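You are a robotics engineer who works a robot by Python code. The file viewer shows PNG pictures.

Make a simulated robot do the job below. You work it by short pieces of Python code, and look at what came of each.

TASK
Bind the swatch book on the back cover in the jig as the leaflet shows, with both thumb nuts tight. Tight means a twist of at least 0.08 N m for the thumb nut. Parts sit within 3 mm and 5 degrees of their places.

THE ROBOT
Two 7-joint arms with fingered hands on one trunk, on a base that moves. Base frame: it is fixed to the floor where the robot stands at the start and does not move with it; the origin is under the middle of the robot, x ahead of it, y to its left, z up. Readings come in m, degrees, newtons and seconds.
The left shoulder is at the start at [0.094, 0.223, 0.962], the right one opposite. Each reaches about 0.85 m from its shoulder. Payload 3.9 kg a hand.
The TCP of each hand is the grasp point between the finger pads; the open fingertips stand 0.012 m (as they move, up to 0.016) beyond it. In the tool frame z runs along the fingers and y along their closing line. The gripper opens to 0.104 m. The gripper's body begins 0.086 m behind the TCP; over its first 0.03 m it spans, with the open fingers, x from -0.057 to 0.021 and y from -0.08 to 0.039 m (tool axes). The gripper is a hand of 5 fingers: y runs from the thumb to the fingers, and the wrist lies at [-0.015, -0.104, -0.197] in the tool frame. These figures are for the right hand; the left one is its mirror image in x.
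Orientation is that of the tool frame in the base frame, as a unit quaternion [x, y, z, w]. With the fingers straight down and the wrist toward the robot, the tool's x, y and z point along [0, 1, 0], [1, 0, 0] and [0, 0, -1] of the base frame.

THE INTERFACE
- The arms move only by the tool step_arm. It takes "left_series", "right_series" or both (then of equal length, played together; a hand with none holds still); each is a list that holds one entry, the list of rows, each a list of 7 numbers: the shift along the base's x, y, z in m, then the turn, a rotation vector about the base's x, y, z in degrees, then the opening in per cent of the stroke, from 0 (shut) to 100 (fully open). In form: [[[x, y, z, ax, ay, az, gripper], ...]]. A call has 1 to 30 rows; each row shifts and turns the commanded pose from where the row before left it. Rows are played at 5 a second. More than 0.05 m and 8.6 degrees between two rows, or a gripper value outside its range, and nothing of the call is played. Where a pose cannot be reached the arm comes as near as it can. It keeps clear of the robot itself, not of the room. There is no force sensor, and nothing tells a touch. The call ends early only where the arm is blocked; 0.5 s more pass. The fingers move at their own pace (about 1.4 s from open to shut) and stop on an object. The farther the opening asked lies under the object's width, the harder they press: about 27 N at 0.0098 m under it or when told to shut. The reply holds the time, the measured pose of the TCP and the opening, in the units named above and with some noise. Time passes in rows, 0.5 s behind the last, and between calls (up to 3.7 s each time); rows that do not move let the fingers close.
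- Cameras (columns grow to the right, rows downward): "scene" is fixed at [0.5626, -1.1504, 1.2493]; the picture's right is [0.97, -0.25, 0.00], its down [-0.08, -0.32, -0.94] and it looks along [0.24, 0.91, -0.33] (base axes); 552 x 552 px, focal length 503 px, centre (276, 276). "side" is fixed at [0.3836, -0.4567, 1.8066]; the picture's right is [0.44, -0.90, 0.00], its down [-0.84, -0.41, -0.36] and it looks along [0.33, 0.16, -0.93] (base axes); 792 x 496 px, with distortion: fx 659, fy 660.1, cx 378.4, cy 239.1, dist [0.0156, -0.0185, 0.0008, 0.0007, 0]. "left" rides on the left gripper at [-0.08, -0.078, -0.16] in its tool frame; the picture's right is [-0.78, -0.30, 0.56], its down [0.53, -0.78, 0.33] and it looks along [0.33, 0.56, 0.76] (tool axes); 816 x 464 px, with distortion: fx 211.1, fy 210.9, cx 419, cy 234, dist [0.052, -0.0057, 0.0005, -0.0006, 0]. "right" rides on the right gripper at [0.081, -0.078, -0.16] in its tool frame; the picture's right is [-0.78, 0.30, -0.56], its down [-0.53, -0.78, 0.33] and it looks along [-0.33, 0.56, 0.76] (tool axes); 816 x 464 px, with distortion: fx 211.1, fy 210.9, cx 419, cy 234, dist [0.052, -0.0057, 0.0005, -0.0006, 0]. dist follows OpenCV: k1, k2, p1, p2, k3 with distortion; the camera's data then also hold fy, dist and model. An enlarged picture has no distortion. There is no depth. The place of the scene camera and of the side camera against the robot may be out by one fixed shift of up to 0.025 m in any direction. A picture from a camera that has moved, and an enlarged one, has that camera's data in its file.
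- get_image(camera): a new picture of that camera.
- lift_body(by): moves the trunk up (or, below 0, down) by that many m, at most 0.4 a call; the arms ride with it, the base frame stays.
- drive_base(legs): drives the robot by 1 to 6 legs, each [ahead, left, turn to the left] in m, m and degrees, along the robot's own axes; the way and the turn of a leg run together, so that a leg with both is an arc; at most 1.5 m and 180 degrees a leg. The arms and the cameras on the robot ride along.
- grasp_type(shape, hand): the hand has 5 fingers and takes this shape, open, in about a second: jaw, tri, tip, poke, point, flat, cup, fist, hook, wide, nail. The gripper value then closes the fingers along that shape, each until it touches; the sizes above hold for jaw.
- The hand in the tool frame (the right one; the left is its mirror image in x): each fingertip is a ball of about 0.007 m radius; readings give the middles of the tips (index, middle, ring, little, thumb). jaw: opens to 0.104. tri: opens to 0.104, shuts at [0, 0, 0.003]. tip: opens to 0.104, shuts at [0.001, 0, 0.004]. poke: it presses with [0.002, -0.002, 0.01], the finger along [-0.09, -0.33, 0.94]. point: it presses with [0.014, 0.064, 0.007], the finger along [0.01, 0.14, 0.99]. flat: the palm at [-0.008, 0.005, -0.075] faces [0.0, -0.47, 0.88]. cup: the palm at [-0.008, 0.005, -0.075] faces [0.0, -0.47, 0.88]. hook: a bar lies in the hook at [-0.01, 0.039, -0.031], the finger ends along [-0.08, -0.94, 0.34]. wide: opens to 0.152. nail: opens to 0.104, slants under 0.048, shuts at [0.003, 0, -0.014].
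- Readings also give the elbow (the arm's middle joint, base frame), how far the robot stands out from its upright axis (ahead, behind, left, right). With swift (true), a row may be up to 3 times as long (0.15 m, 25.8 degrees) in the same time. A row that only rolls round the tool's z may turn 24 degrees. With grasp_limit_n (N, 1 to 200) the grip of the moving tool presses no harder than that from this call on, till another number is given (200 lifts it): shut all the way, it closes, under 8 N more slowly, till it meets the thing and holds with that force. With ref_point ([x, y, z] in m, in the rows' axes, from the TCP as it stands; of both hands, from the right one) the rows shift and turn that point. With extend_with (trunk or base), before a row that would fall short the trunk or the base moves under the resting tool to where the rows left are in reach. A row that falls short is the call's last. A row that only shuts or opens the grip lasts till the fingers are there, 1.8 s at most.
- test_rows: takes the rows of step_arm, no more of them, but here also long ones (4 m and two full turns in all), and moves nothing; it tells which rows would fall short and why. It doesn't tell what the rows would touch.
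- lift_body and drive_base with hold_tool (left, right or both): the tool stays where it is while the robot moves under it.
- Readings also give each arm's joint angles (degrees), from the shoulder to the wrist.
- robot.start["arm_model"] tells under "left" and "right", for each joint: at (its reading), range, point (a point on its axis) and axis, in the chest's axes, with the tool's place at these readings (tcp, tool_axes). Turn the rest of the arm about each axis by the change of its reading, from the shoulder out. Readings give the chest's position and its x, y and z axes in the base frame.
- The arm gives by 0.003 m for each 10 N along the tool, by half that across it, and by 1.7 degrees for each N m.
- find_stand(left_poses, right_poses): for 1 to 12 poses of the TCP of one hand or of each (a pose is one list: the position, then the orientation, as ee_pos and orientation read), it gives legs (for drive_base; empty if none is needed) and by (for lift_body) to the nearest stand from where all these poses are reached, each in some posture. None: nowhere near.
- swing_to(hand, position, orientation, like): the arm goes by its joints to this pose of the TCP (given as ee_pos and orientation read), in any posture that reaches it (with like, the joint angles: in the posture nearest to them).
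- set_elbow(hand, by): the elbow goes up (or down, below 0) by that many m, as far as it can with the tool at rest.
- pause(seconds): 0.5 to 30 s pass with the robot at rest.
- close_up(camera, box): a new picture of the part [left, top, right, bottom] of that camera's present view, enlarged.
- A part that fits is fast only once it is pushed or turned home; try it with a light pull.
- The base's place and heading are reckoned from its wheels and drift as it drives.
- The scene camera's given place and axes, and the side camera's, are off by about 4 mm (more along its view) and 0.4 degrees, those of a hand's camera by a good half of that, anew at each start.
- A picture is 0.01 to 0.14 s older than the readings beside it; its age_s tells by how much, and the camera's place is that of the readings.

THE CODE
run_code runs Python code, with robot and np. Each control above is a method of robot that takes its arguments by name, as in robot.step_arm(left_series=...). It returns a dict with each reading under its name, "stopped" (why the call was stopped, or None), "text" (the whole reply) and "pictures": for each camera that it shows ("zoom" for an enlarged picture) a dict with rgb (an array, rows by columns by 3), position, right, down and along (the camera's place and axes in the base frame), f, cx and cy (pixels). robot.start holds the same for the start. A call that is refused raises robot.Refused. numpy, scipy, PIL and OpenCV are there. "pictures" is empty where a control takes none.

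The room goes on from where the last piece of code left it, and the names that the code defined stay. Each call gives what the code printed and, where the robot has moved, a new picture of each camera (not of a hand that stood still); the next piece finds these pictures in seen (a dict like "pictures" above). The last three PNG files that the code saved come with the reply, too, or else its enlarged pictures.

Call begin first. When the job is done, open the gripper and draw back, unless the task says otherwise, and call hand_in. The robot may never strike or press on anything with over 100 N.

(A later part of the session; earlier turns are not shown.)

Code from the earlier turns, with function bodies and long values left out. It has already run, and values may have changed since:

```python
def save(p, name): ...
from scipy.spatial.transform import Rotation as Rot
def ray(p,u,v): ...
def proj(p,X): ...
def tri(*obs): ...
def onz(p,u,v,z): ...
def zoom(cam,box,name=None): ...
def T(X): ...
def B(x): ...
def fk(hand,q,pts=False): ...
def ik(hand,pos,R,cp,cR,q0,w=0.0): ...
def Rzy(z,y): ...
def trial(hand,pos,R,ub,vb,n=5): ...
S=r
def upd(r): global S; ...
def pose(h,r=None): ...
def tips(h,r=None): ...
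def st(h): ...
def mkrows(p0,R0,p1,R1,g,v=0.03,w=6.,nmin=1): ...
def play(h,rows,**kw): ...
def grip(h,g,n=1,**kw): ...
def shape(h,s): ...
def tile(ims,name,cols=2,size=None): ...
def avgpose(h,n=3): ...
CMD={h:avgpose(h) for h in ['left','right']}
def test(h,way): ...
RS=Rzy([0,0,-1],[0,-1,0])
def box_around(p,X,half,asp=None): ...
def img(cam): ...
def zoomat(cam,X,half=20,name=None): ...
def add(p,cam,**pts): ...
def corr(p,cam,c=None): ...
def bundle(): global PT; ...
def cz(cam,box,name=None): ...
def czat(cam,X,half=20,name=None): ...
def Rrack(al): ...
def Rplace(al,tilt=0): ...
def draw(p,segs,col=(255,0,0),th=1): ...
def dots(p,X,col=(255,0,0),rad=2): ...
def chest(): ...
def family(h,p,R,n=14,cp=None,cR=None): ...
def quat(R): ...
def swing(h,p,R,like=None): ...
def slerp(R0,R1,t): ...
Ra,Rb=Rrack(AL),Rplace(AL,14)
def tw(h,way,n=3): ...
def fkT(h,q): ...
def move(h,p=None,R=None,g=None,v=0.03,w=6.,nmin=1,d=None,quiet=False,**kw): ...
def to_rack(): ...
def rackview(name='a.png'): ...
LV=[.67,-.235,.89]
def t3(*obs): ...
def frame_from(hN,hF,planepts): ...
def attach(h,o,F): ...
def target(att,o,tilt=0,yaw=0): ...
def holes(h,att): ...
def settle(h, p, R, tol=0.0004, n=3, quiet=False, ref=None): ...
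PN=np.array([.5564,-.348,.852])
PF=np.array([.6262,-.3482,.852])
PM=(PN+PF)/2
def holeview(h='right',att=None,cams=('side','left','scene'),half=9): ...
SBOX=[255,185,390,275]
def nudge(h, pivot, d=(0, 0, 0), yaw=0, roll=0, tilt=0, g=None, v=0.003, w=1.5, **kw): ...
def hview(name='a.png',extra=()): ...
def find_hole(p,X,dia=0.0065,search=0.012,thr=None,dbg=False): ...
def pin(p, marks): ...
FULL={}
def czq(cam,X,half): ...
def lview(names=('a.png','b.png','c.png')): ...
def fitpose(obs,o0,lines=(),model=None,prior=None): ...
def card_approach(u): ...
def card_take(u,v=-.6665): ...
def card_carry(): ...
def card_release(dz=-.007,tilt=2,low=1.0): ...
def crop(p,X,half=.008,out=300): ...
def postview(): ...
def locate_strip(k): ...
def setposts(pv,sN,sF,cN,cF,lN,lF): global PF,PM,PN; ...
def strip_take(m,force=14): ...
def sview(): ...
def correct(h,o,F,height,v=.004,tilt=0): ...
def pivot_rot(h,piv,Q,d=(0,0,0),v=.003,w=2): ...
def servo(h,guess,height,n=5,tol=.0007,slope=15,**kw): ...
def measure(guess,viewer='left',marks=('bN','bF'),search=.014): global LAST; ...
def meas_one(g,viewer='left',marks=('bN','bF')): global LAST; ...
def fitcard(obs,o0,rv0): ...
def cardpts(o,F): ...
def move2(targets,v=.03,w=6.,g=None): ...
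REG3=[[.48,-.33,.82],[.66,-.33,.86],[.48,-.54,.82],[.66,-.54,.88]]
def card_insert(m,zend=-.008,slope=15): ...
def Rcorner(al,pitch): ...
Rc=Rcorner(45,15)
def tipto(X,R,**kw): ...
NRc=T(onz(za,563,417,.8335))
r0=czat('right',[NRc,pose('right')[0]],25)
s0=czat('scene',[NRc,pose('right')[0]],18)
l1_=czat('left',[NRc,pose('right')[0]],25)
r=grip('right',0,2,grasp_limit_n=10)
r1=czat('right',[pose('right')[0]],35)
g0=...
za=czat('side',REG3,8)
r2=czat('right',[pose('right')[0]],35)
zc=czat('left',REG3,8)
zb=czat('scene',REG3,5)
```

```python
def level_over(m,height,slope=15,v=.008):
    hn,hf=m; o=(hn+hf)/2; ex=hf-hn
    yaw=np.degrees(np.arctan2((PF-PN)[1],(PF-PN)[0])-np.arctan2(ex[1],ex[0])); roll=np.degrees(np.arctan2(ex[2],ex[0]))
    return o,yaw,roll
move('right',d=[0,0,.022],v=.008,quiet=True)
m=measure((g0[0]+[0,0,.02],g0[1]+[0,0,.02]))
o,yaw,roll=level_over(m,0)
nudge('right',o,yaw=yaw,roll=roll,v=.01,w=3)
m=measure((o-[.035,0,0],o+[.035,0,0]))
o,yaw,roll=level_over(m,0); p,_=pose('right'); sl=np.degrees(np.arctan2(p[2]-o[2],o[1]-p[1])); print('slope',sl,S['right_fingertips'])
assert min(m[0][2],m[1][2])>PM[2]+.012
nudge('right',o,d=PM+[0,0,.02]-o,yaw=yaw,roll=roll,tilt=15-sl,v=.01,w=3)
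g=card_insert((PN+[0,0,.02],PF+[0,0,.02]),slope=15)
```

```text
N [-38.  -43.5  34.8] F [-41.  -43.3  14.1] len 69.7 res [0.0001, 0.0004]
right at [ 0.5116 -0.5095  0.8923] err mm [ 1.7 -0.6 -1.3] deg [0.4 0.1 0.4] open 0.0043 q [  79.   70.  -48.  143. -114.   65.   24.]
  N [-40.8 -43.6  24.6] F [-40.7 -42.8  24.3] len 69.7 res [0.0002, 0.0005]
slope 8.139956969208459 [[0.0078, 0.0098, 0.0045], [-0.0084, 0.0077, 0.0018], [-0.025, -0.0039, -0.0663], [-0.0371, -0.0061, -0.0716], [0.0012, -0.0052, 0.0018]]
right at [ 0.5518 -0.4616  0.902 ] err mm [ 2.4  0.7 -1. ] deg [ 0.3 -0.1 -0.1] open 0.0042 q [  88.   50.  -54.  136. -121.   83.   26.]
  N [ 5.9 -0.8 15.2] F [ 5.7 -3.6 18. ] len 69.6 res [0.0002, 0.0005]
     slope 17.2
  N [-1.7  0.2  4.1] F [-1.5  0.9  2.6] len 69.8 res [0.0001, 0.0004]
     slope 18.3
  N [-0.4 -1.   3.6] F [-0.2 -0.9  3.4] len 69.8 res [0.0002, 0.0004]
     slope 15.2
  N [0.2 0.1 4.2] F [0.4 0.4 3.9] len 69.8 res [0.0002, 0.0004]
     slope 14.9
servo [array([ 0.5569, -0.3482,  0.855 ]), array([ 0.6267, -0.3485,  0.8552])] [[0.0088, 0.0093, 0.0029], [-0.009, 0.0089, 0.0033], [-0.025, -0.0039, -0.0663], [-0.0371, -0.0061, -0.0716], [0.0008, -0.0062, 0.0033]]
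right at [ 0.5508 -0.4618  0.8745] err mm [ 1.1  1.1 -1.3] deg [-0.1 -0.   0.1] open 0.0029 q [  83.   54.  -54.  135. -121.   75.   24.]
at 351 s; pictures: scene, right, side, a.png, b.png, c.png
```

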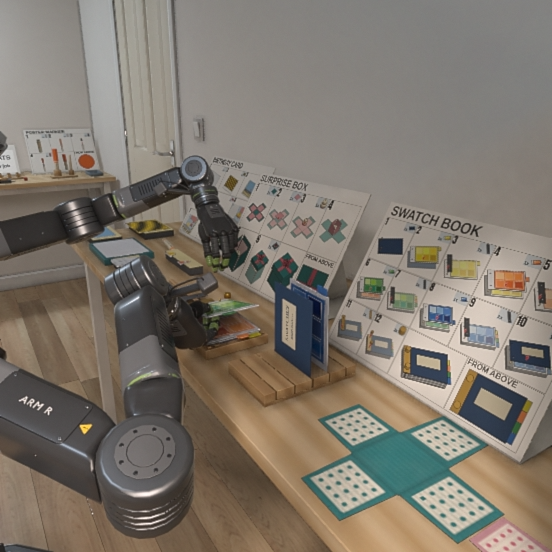

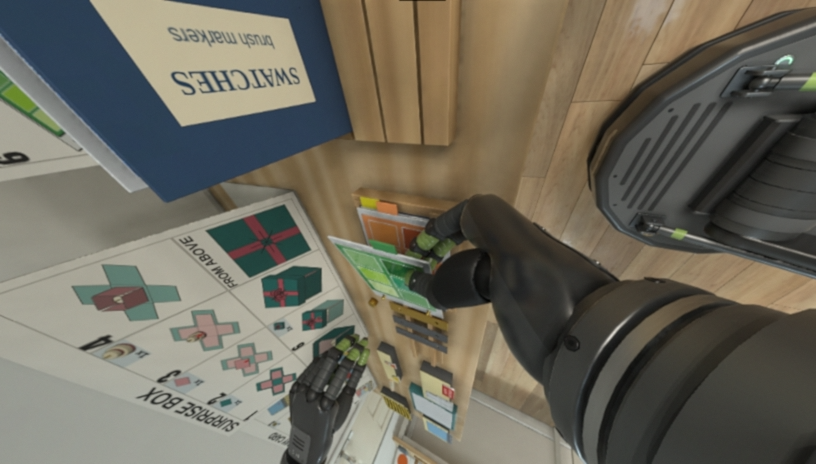

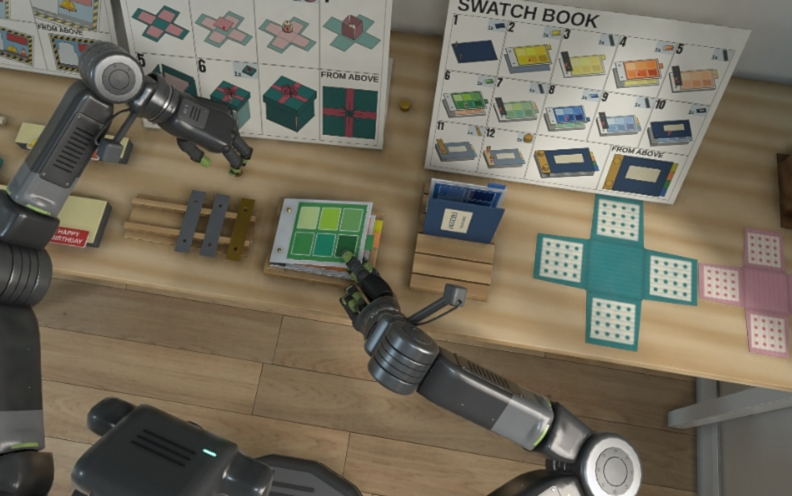

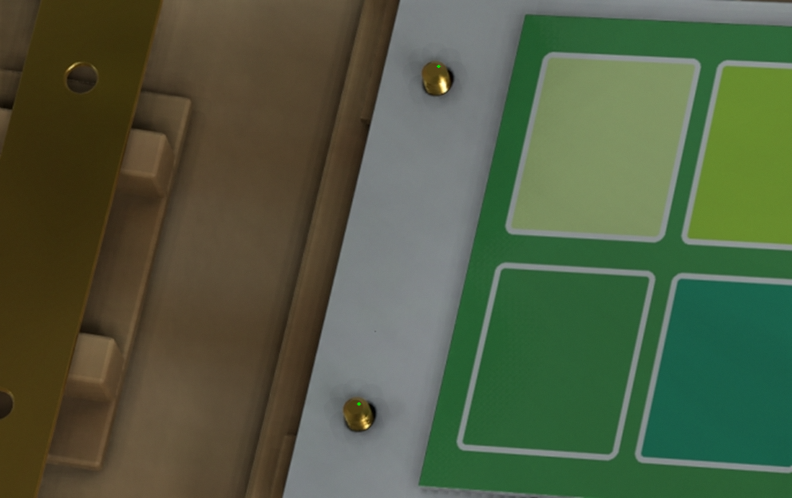

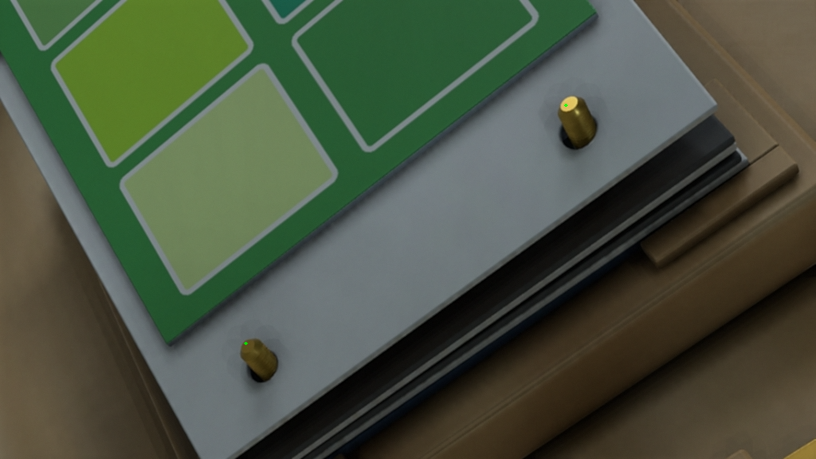

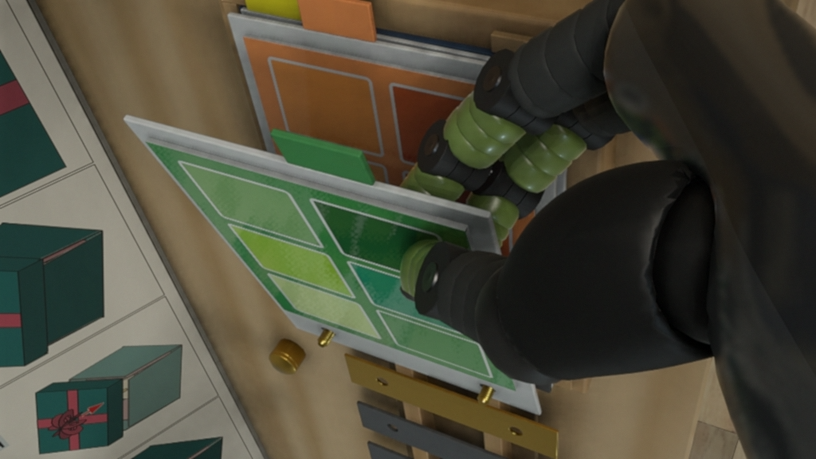

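```python
WDC=[(-.007,-.007,-.003),(-.013,-.013,-.009),(-.019,-.019,-.015),(-.029,-.029,-.017)]
def card_release2(dz=-.005,tilt=1.5,low=1.0):
    nudge('right',PM+[0,0,-.008],d=(0,0,dz),tilt=tilt,v=.003)
    grip('right',9,1)
    ims=[czat('right',[PN,PF,PM+[0,-.15,0],PM+[-.06,-.15,0]],15)]
    p0,R0=CMD['right']
    for d in WDC:
        move('right',p0+np.array(d)*[1,1,low],v=.003); 
        ims.append(czat('right',[PN,PF,PM+[0,-.15,0],PM+[-.06,-.15,0]],15))
    tile([ims[i] for i in (0,2,3,4)],'a.png')
    return cz('side',SBOX,'b.png')
zs=card_release2()
```

```text
right at [ 0.5512 -0.4614  0.8717] err mm [ 1.5  0.6 -2.1] deg [0.4 0.3 0.1] open 0.0029 q [  84.   53.  -55.  135. -122.   76.   24.]
right at [ 0.5449 -0.4693  0.8687] err mm [ 2.2 -0.3 -2.1] deg [ 0.3  0.1 -0. ] open 0.0066 q [  82.   55.  -54.  136. -121.   75.   24.]
right at [ 0.5385 -0.4762  0.8625] err mm [ 1.8 -1.1 -2.3] deg [ 0.3  0.1 -0. ] open 0.0066 q [  81.   57.  -54.  138. -122.   74.   24.]
right at [ 0.5332 -0.4812  0.8561] err mm [ 2.5 -0.2 -2.7] deg [ 0.3  0.1 -0. ] open 0.0066 q [  79.   59.  -54.  139. -122.   73.   24.]
right at [ 0.5234 -0.491   0.8544] err mm [ 2.7  0.1 -2.4] deg [0.3 0.2 0.3] open 0.0092 q [  78.   62.  -53.  141. -121.   71.   23.]
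at 358 s; pictures: scene, right, side, a.png, b.png
```

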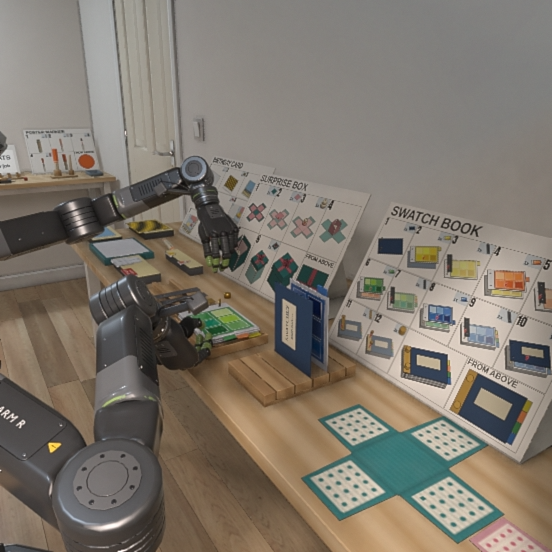

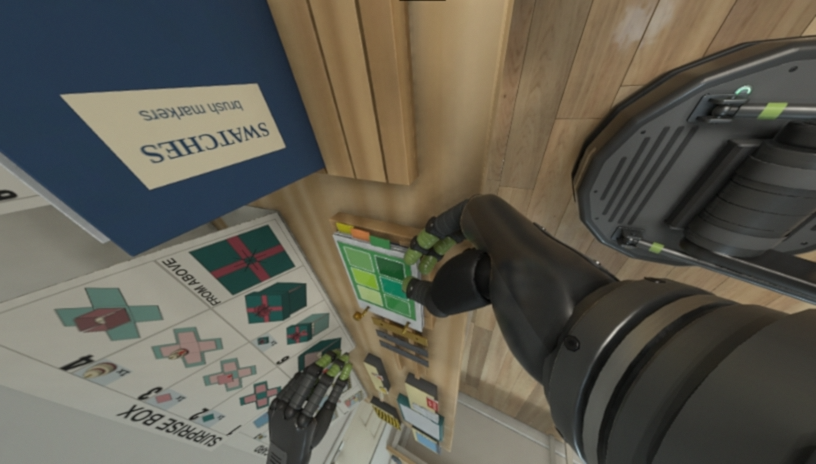

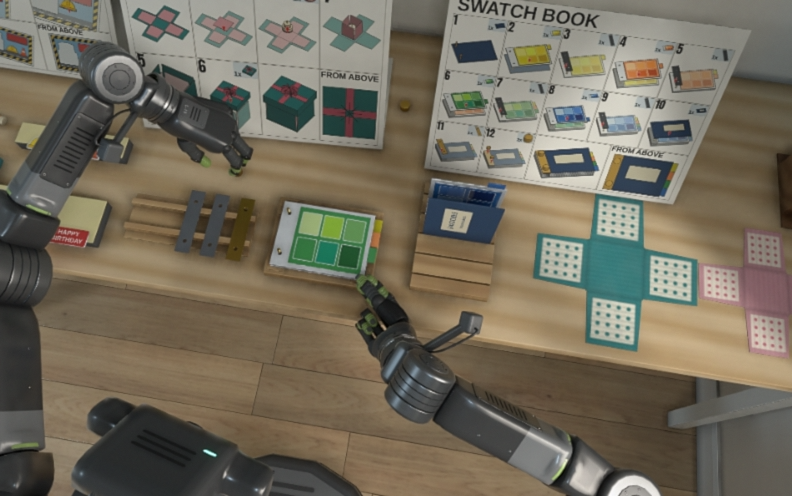

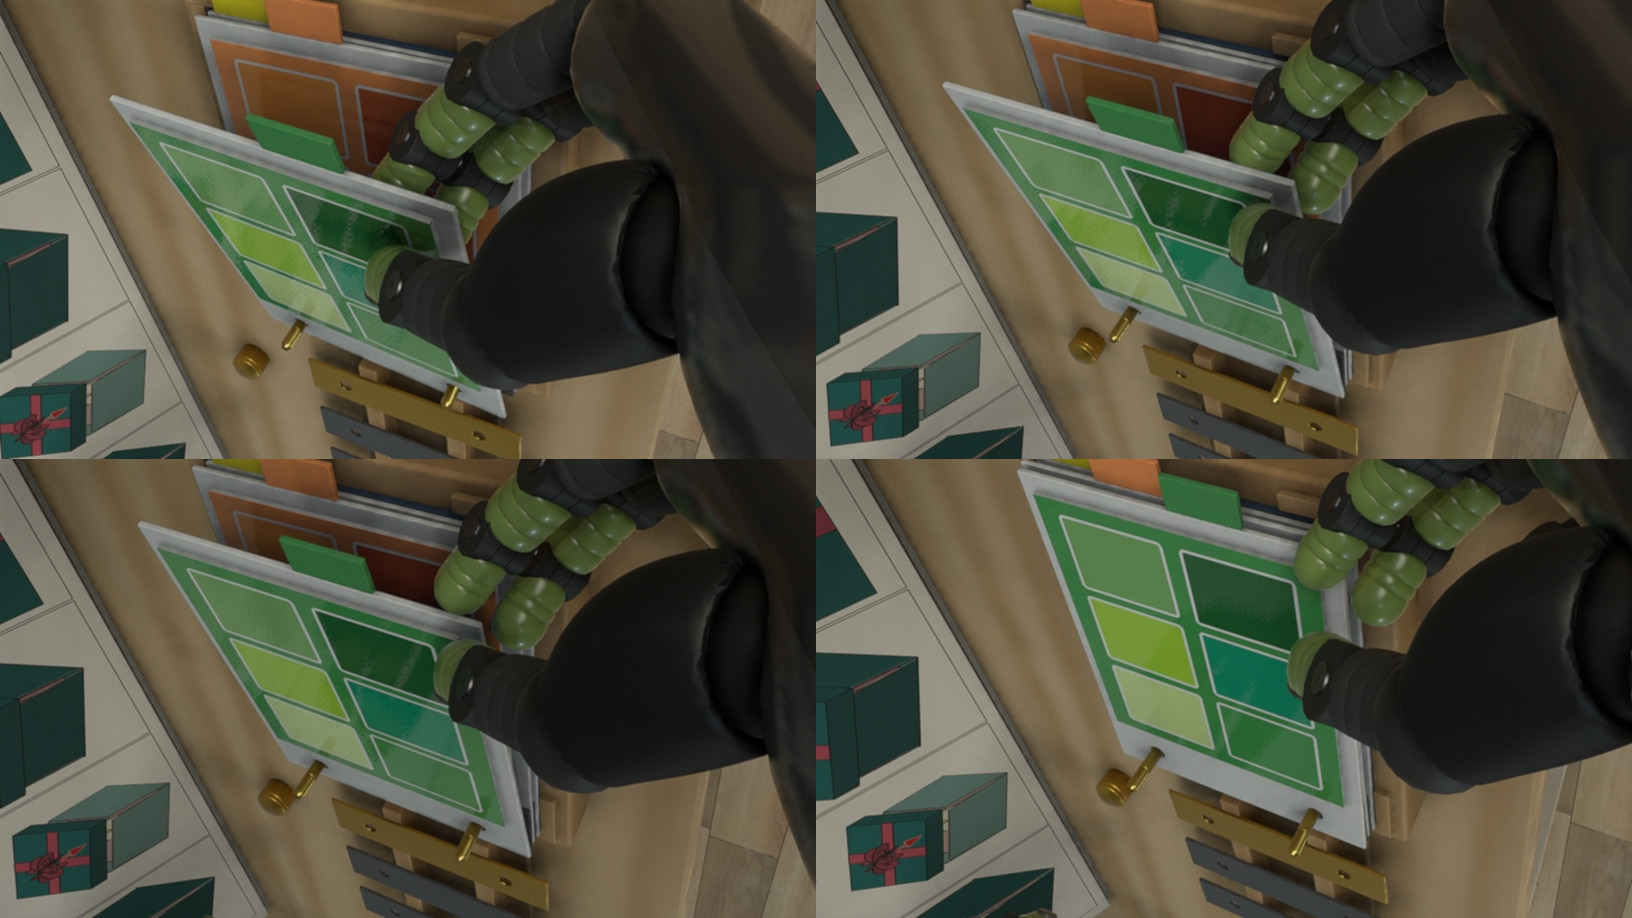

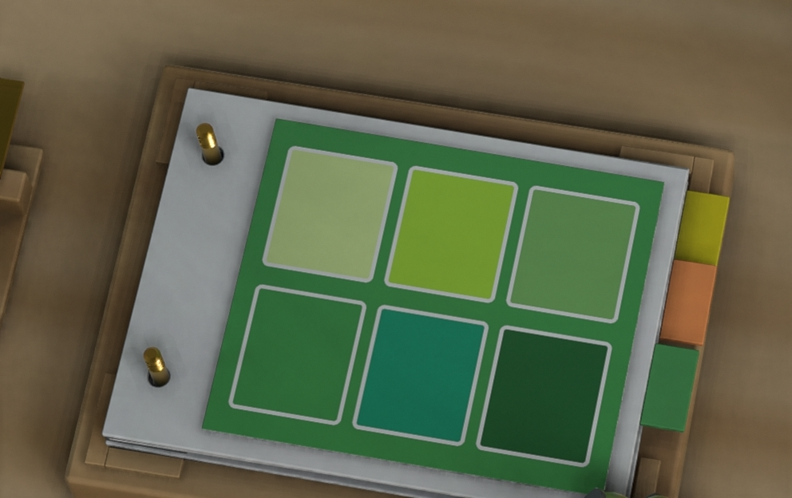

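```python
move('right',d=[0,0,.06],v=.015,quiet=True)
move('right',[.55,-.50,1.02],slerp(Ra,Rb,.5),quiet=True)
move('right',[.56,-.60,1.04],Ra,g=12,quiet=True)
move('right',[.58,-.73,1.02],Ra,quiet=True)
move('right',[.64,-.74,.96],Ra)
pv=postview()
m3=locate_strip('s3')
cz('scene',[165,285,270,370],'b.png');
```

```text
right at [ 0.6422 -0.7407  0.9585] err mm [ 2.2 -0.7 -1.5] deg [-0.  -0.1  0.2] open 0.0133 q [  83.   64.  -36.   66.  -57.   72. -160.]
  N [  0.3 160.3 -32.7] F [  0.9 160.7 -33.7] len 70.2 res [0.0002, 0.0001]
[array([ 0.5571, -0.188 ,  0.8181]), array([ 0.6273, -0.1882,  0.8175])]
at 367 s; pictures: scene, right, side, a.png, b.png
```

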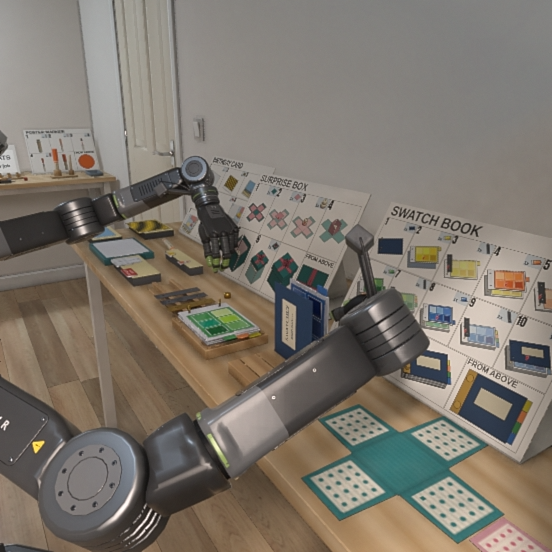

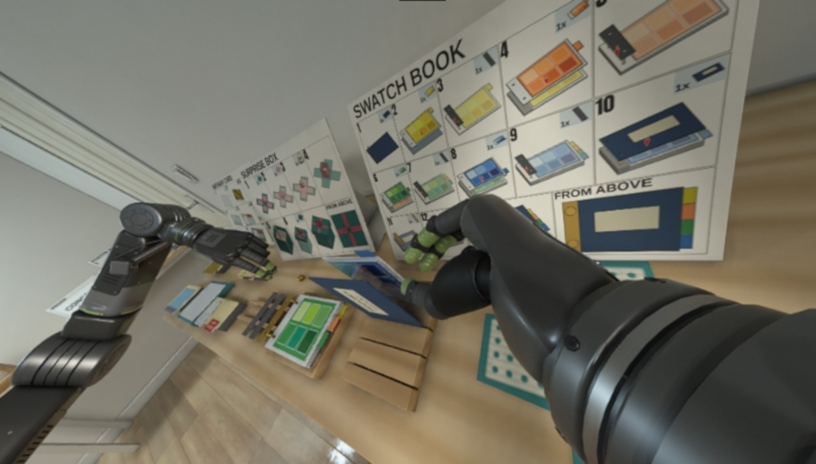

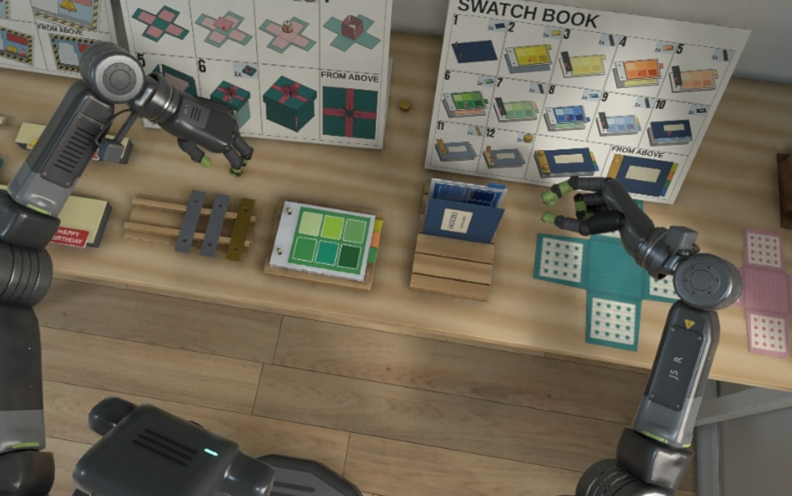

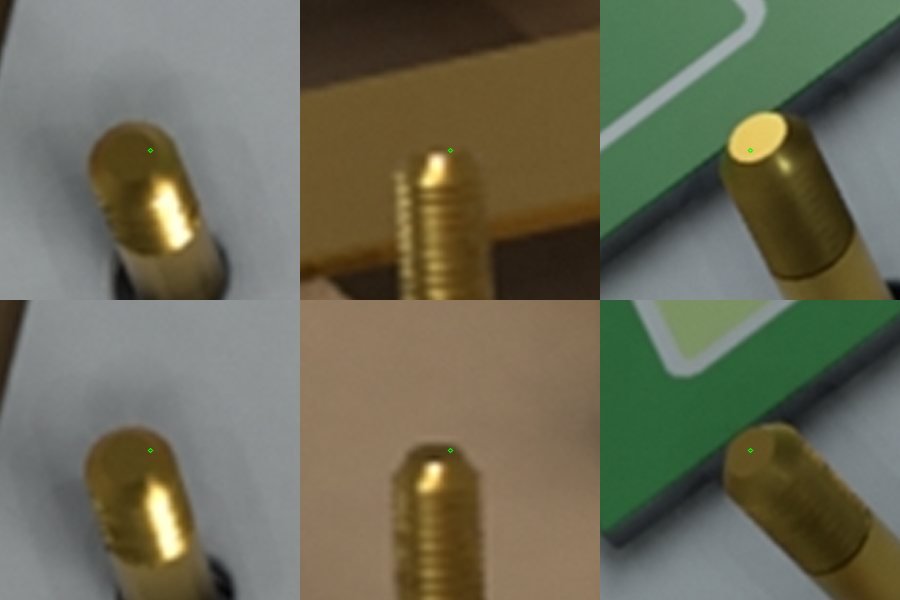

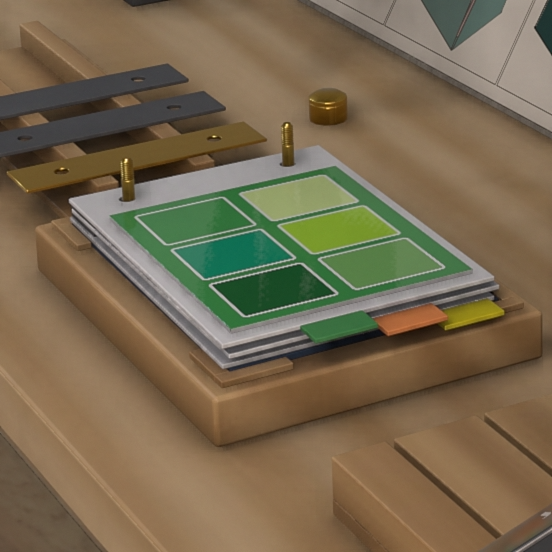

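```python
setposts(pv,(131,156),(127,161),(137,155),(136,150),(158,137),(150,150))
def strip_take(m,force=8,z=.8207,pre=1.5):
    o=(m[0]+m[1])/2; ex=m[1]-m[0]; R0=Rot.from_rotvec([-np.radians(pre),0,0]).as_matrix()@RS; R=Rot.from_euler('z',np.arctan2(ex[1],ex[0])).as_matrix()@R0
    move('left',[o[0],o[1]+.002,.87],R,g=27,quiet=True)
    move('left',[o[0],o[1]+.002,.835],R,v=.01)
    pm,_=pose('left'); e=CMD['left'][0]-pm
    CMD['left']=(CMD['left'][0]-e*.7,R)
    move('left',[o[0],o[1]+.002,z],R,v=.004)
    r=grip('left',0,2,grasp_limit_n=force); print(r['left_opening'],r['left_fingertips'])
    z0=czat('left',[m[0],m[1]],30)
    move('left',d=[0,0,.004],v=.002,quiet=True); upd(robot.pause(seconds=1)); print(S['left_opening'],S['left_fingertips'])
    z1=czat('left',[m[0],m[1]],30); tile([z0,z1],'a.png',cols=1)
    return o,R0
def strip_carry(o,R0):
    move('left',d=[0,0,.016],v=.005,quiet=True)
    move('left',[o[0],o[1],.88],v=.015,quiet=True)
    move('left',[PM[0],PM[1],.88],R0,v=.025,quiet=True)
    move('left',[PM[0]-.001,PM[1],.862],R0,v=.006)
    print(S['left_opening'],S['left_fingertips'])
o3,R3=strip_take(m3)
```

```text
(array([ 0.5561, -0.348 ,  0.851 ]), [0.0005, 0.0004, 0.0004]) (array([ 0.6258, -0.3482,  0.8514]), [0.0005, 0.0003, 0.0006])
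left at [ 0.5921 -0.187   0.8315] err mm [-0.1 -0.9 -3.5] deg [-0.1  0.   0. ] open 0.0289 q [ 97.  43. -62.  83. 110. -85. -50.]
left at [ 0.5925 -0.1858  0.8216] err mm [0.3 0.3 0.9] deg [-0.1  0.   0. ] open 0.0289 q [ 96.  43. -62.  83. 110. -84. -51.]
0.0217 [[-0.0074, 0.0174, 0.0043], [0.0078, 0.0167, 0.0042], [0.0252, -0.0075, -0.0587], [0.0358, -0.0081, -0.0657], [0.001, -0.0186, 0.0034]]
0.0215 [[-0.0089, 0.0165, 0.0042], [0.0085, 0.0171, 0.0038], [0.0246, -0.0041, -0.0665], [0.0375, -0.0052, -0.0712], [-0.0001, -0.0177, 0.0017]]
at 374 s; pictures: scene, left, side, a.png
```

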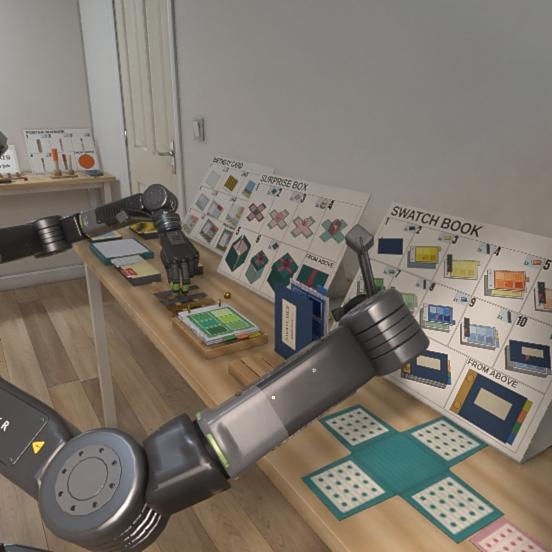

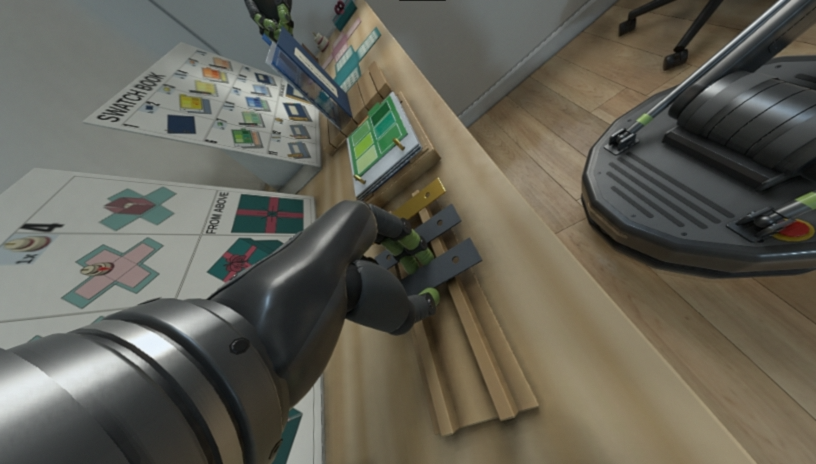

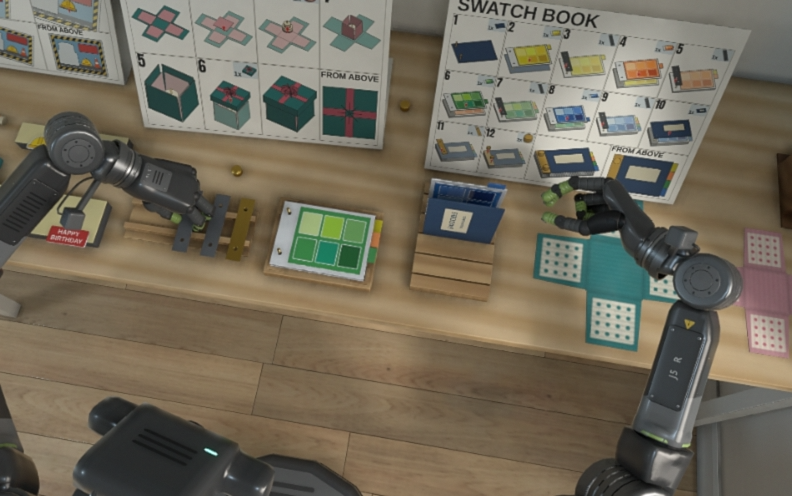

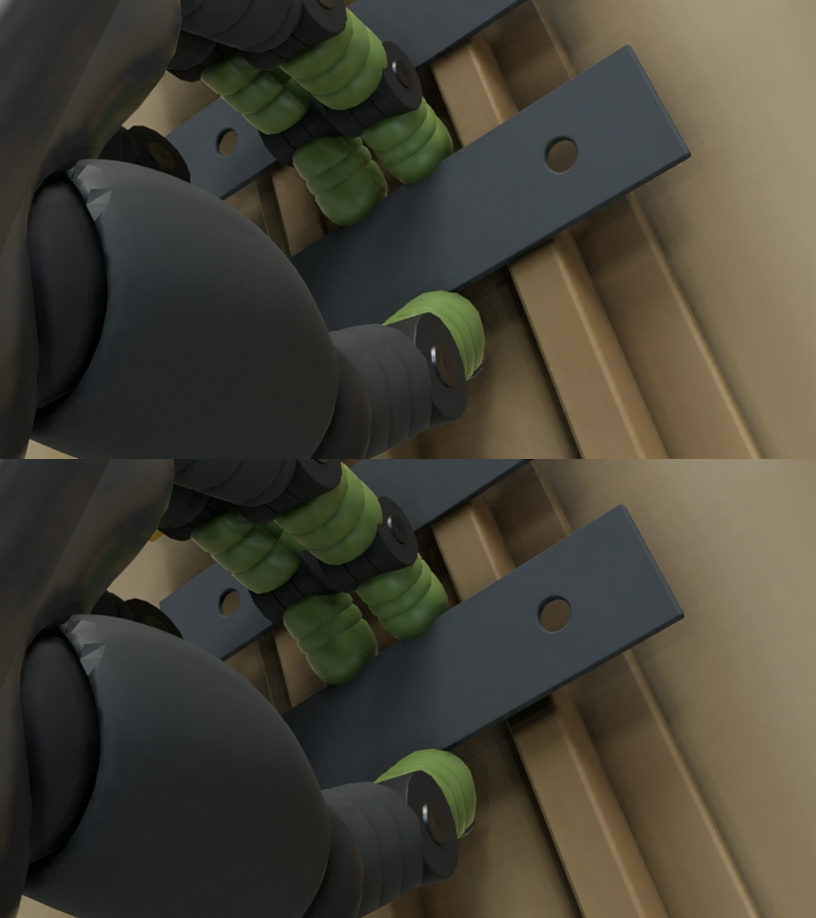

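```python
strip_carry(o3,R3)
L_,Sd,Sc,Rr=sview()
```

```text
left at [ 0.5896 -0.3459  0.8609] err mm [-0.3  2.2 -1.1] deg [-0.1  0.1  0. ] open 0.0198 q [104.  24. -67.  80. 105. -79. -34.]
0.0198 [[-0.009, 0.0155, 0.0027], [0.0079, 0.0159, 0.0045], [0.0246, -0.0041, -0.0665], [0.0375, -0.0052, -0.0712], [0.0007, -0.0181, 0.003]]
at 379 s; pictures: scene, left, side, a.png, b.png, c.png
```

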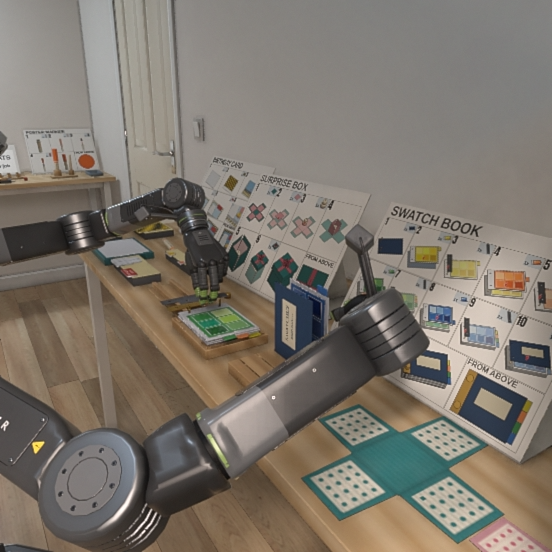

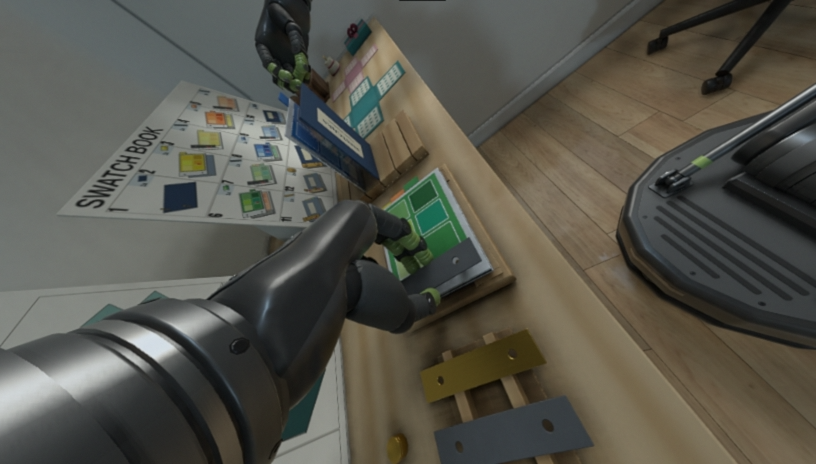

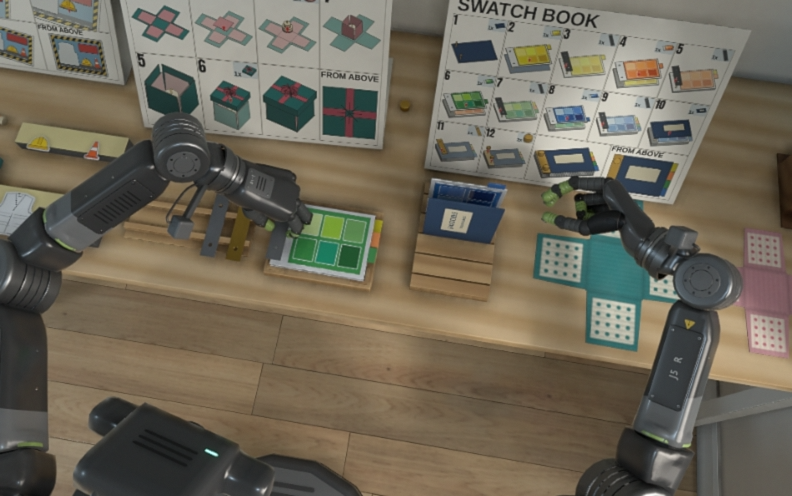

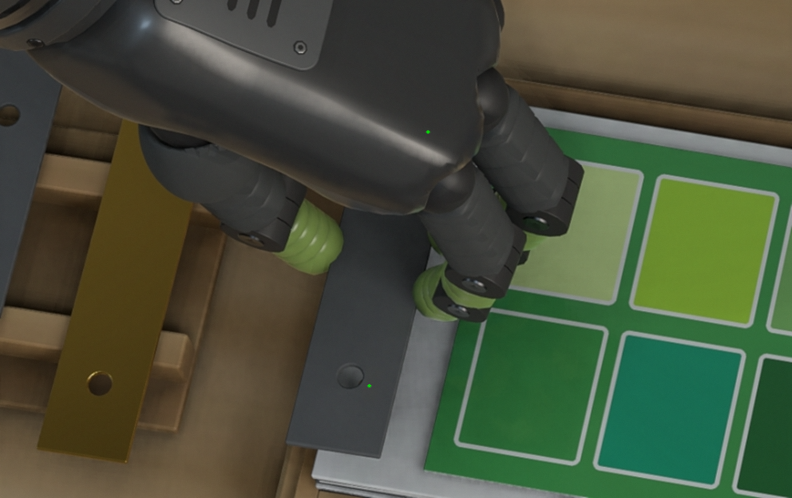

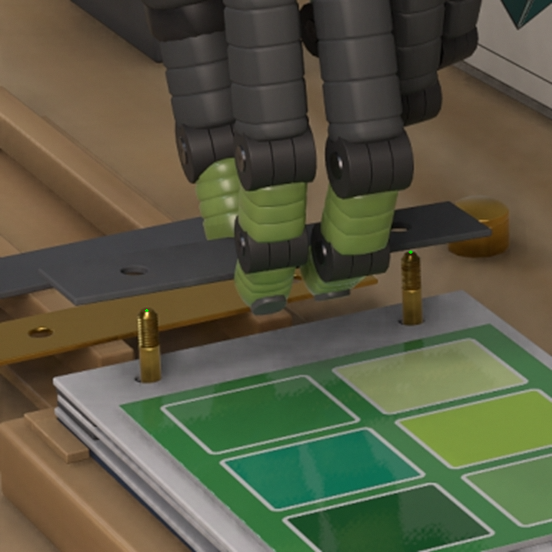

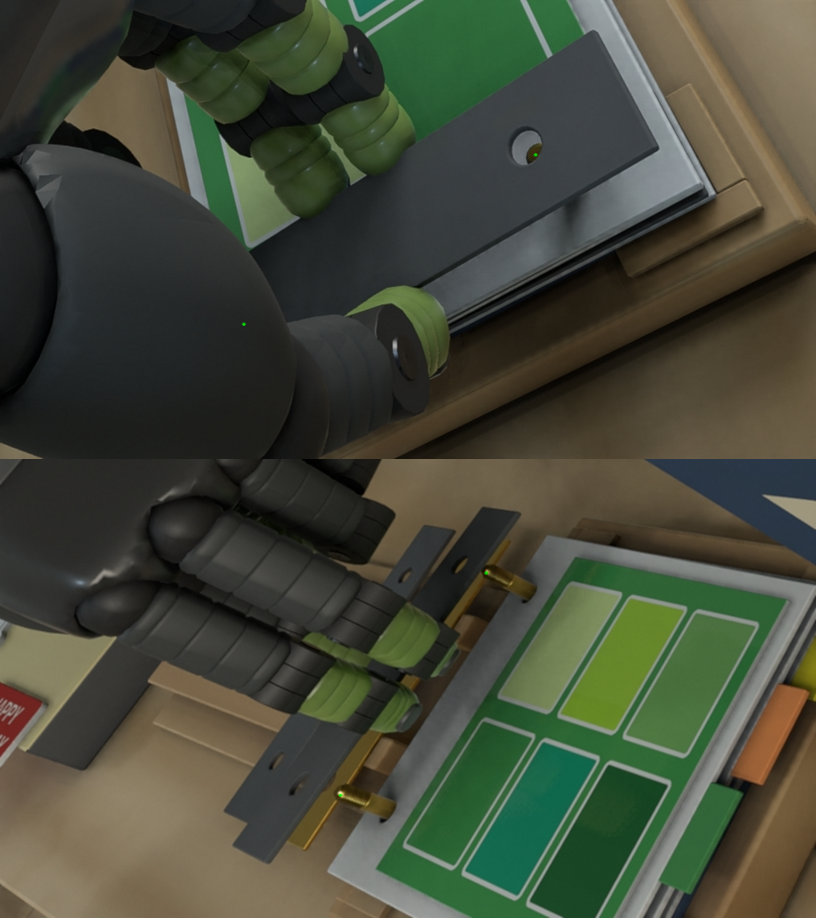

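```python
ro=np.array([0,1.])
o,F=fitpose([(Sd,'hN',(350,376)),(Sd,'NL',(287,442)),(Sd,'NR',(380,456)),(Sc,'hN',(133,270)),(Sc,'hF',(400,227)),(Sc,'NL',(39,270)),(Sc,'NR',(76,301)),(Sc,'FL',(451,202)),(Sc,'FR',(490,228)),
   (L_,'hN',(526,146),.3),(L_,'NR',(596,30),.3),(L_,'NL',(658,147),.3),(Rr,'FL',ro+(483,48),.5),(Rr,'FR',ro+(519,54),.5),(Rr,'NL',ro+(233,385),.5),(Rr,'NR',ro+(269,402),.5),(Rr,'hF',ro+(461,107),.7),(Rr,'hN',ro+(297,327),.7)],PM+[0,0,.006],lines=[(Sd,'NL','FL',(344,208)),(Sd,'NR','FR',(430,245))])
correct('left',o,F,.003)
L_,Sd,Sc,Rr=sview()
```

```text
res [ 0.2 -0.1 -0.1 -0.2 -0.  -0.2  0.1  0.2 -0.3 -0.3 -0.3 -0.3 -0.3 -0.4 -0.6 -0.5  0.2 -0.  -0.1  0.2 -0.2  0.2 -0.2  0.2  0.3  0.4  0.1  0.3  0.6
  0.5  0.1  0.4  0.3  0.2  1.3  0.1 -0.2 -0.1]
N [-1.6  2.8  9.5] F [-1.4  2.8  6.2] rot [-0.7  2.4 -0.1]
left at [ 0.5923 -0.3504  0.8555] err mm [ 1.   0.5 -1.7] deg [-0.2 -0.2  0.1] open 0.0198 q [103.  24. -67.  82. 102. -77. -34.]
at 380 s; pictures: scene, left, side, a.png, b.png, c.png
```

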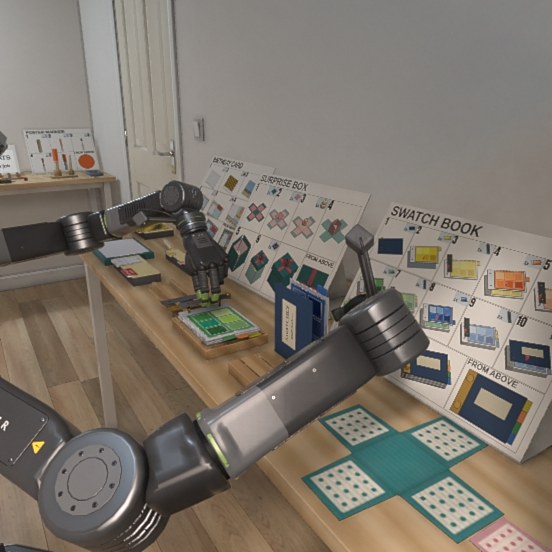

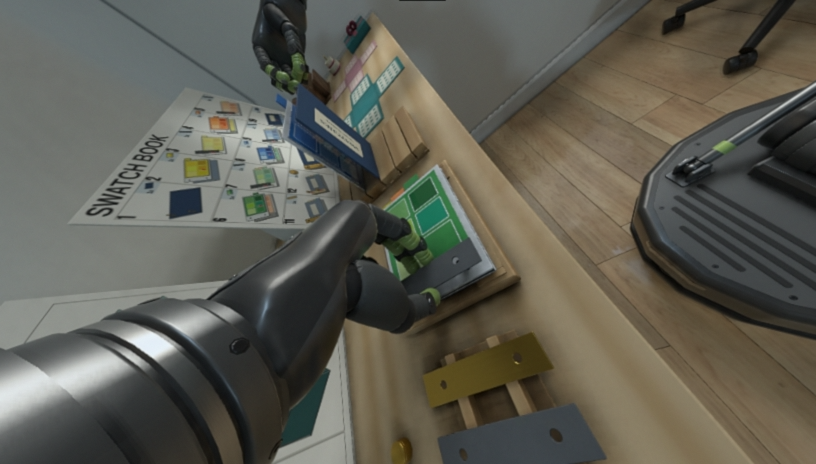

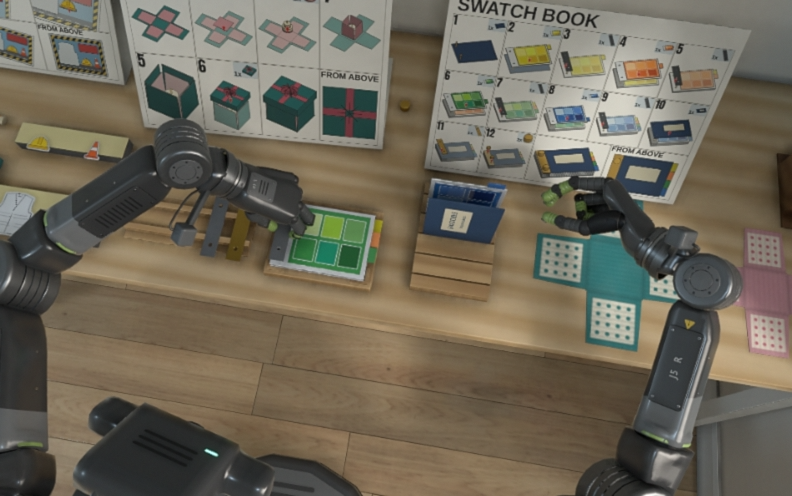

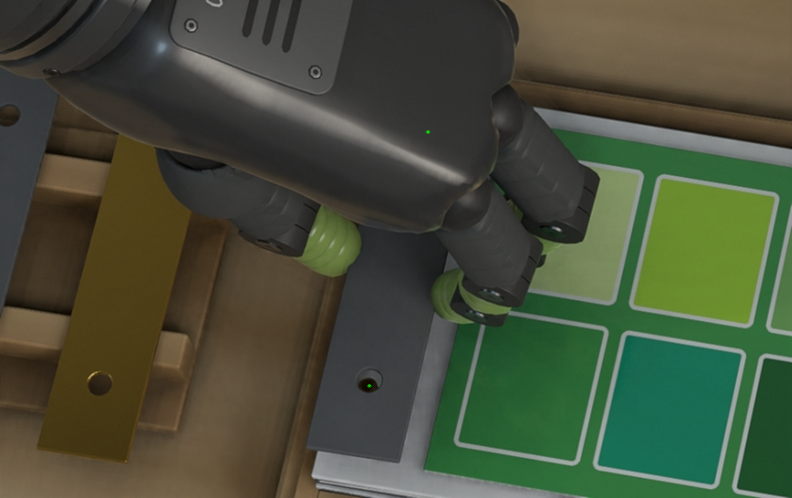

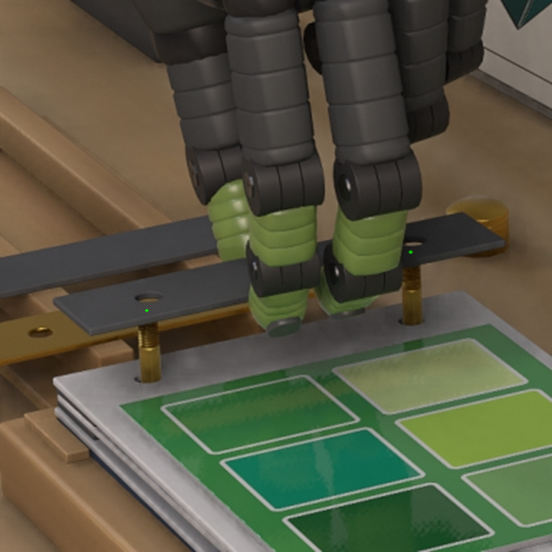

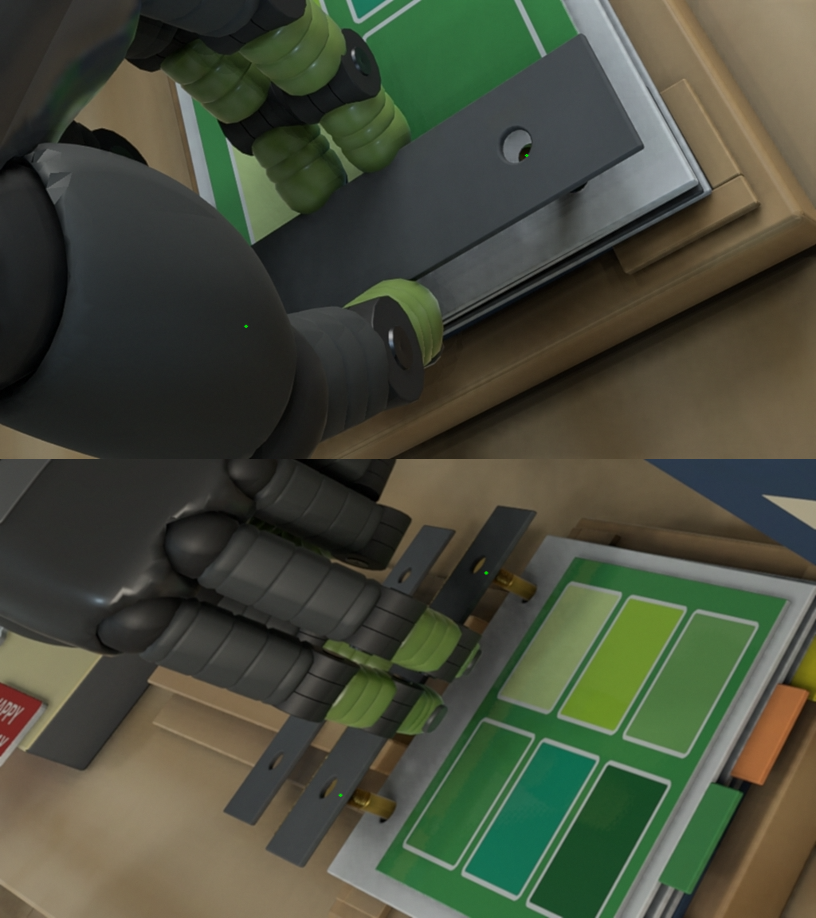

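```python
o,F=fitpose([(Sd,'hN',(370,380)),(Sd,'NL',(307,448)),(Sd,'NR',(400,461)),(Sc,'hN',(149,298)),(Sc,'hF',(414,241)),(Sc,'NL',(55,298)),(Sc,'NR',(91,329)),(Sc,'FL',(463,211)),(Sc,'FR',(504,240)),
   (L_,'hN',(517,145),.3),(L_,'NR',(584,33),.3),(L_,'NL',(644,145),.3),(Rr,'FL',ro+(498,47),.5),(Rr,'FR',ro+(534,53),.5),(Rr,'NL',ro+(266,391),.5),(Rr,'NR',ro+(303,407),.5),(Rr,'hF',ro+(478,106),.7),(Rr,'hN',ro+(328,330),.7)],PM+[0,0,.003],lines=[(Sd,'NL','FL',(351,270)),(Sd,'NR','FR',(448,255))])
correct('left',o,F,.002)
move('left',d=[0,0,-.0045],v=.0015)
L_,Sd,Sc,Rr=sview()
```

```text
res [ 0.3 -0.   0.1 -0.5  0.1 -0.1 -0.2 -0.2 -0.2 -0.2 -0.6 -0.  -0.3  0.2  0.  -0.1  0.3 -0.2 -0.2  0.  -0.3  0.1 -0.3  0.1  0.2  0.3  0.1  0.2  0.3
  0.1 -0.2  0.2  0.3  0.3  0.6  0.1  0.3  0.1]
N [ 0.2 -1.   3.6] F [ 0.4 -1.3  3.4] rot [-0.3 -0.1 -0.3]
left at [ 0.5912 -0.3503  0.8544] err mm [ 0.2 -0.5 -1.3] deg [-0.2 -0.3 -0.1] open 0.0198 q [103.  24. -67.  82. 102. -77. -34.]
left at [ 0.5893 -0.3491  0.8509] err mm [-1.8  0.6 -0.3] deg [-0.2 -0.3 -0.1] open 0.0203 q [103.  25. -67.  83. 102. -76. -34.]
at 382 s; pictures: scene, left, side, a.png, b.png, c.png
```

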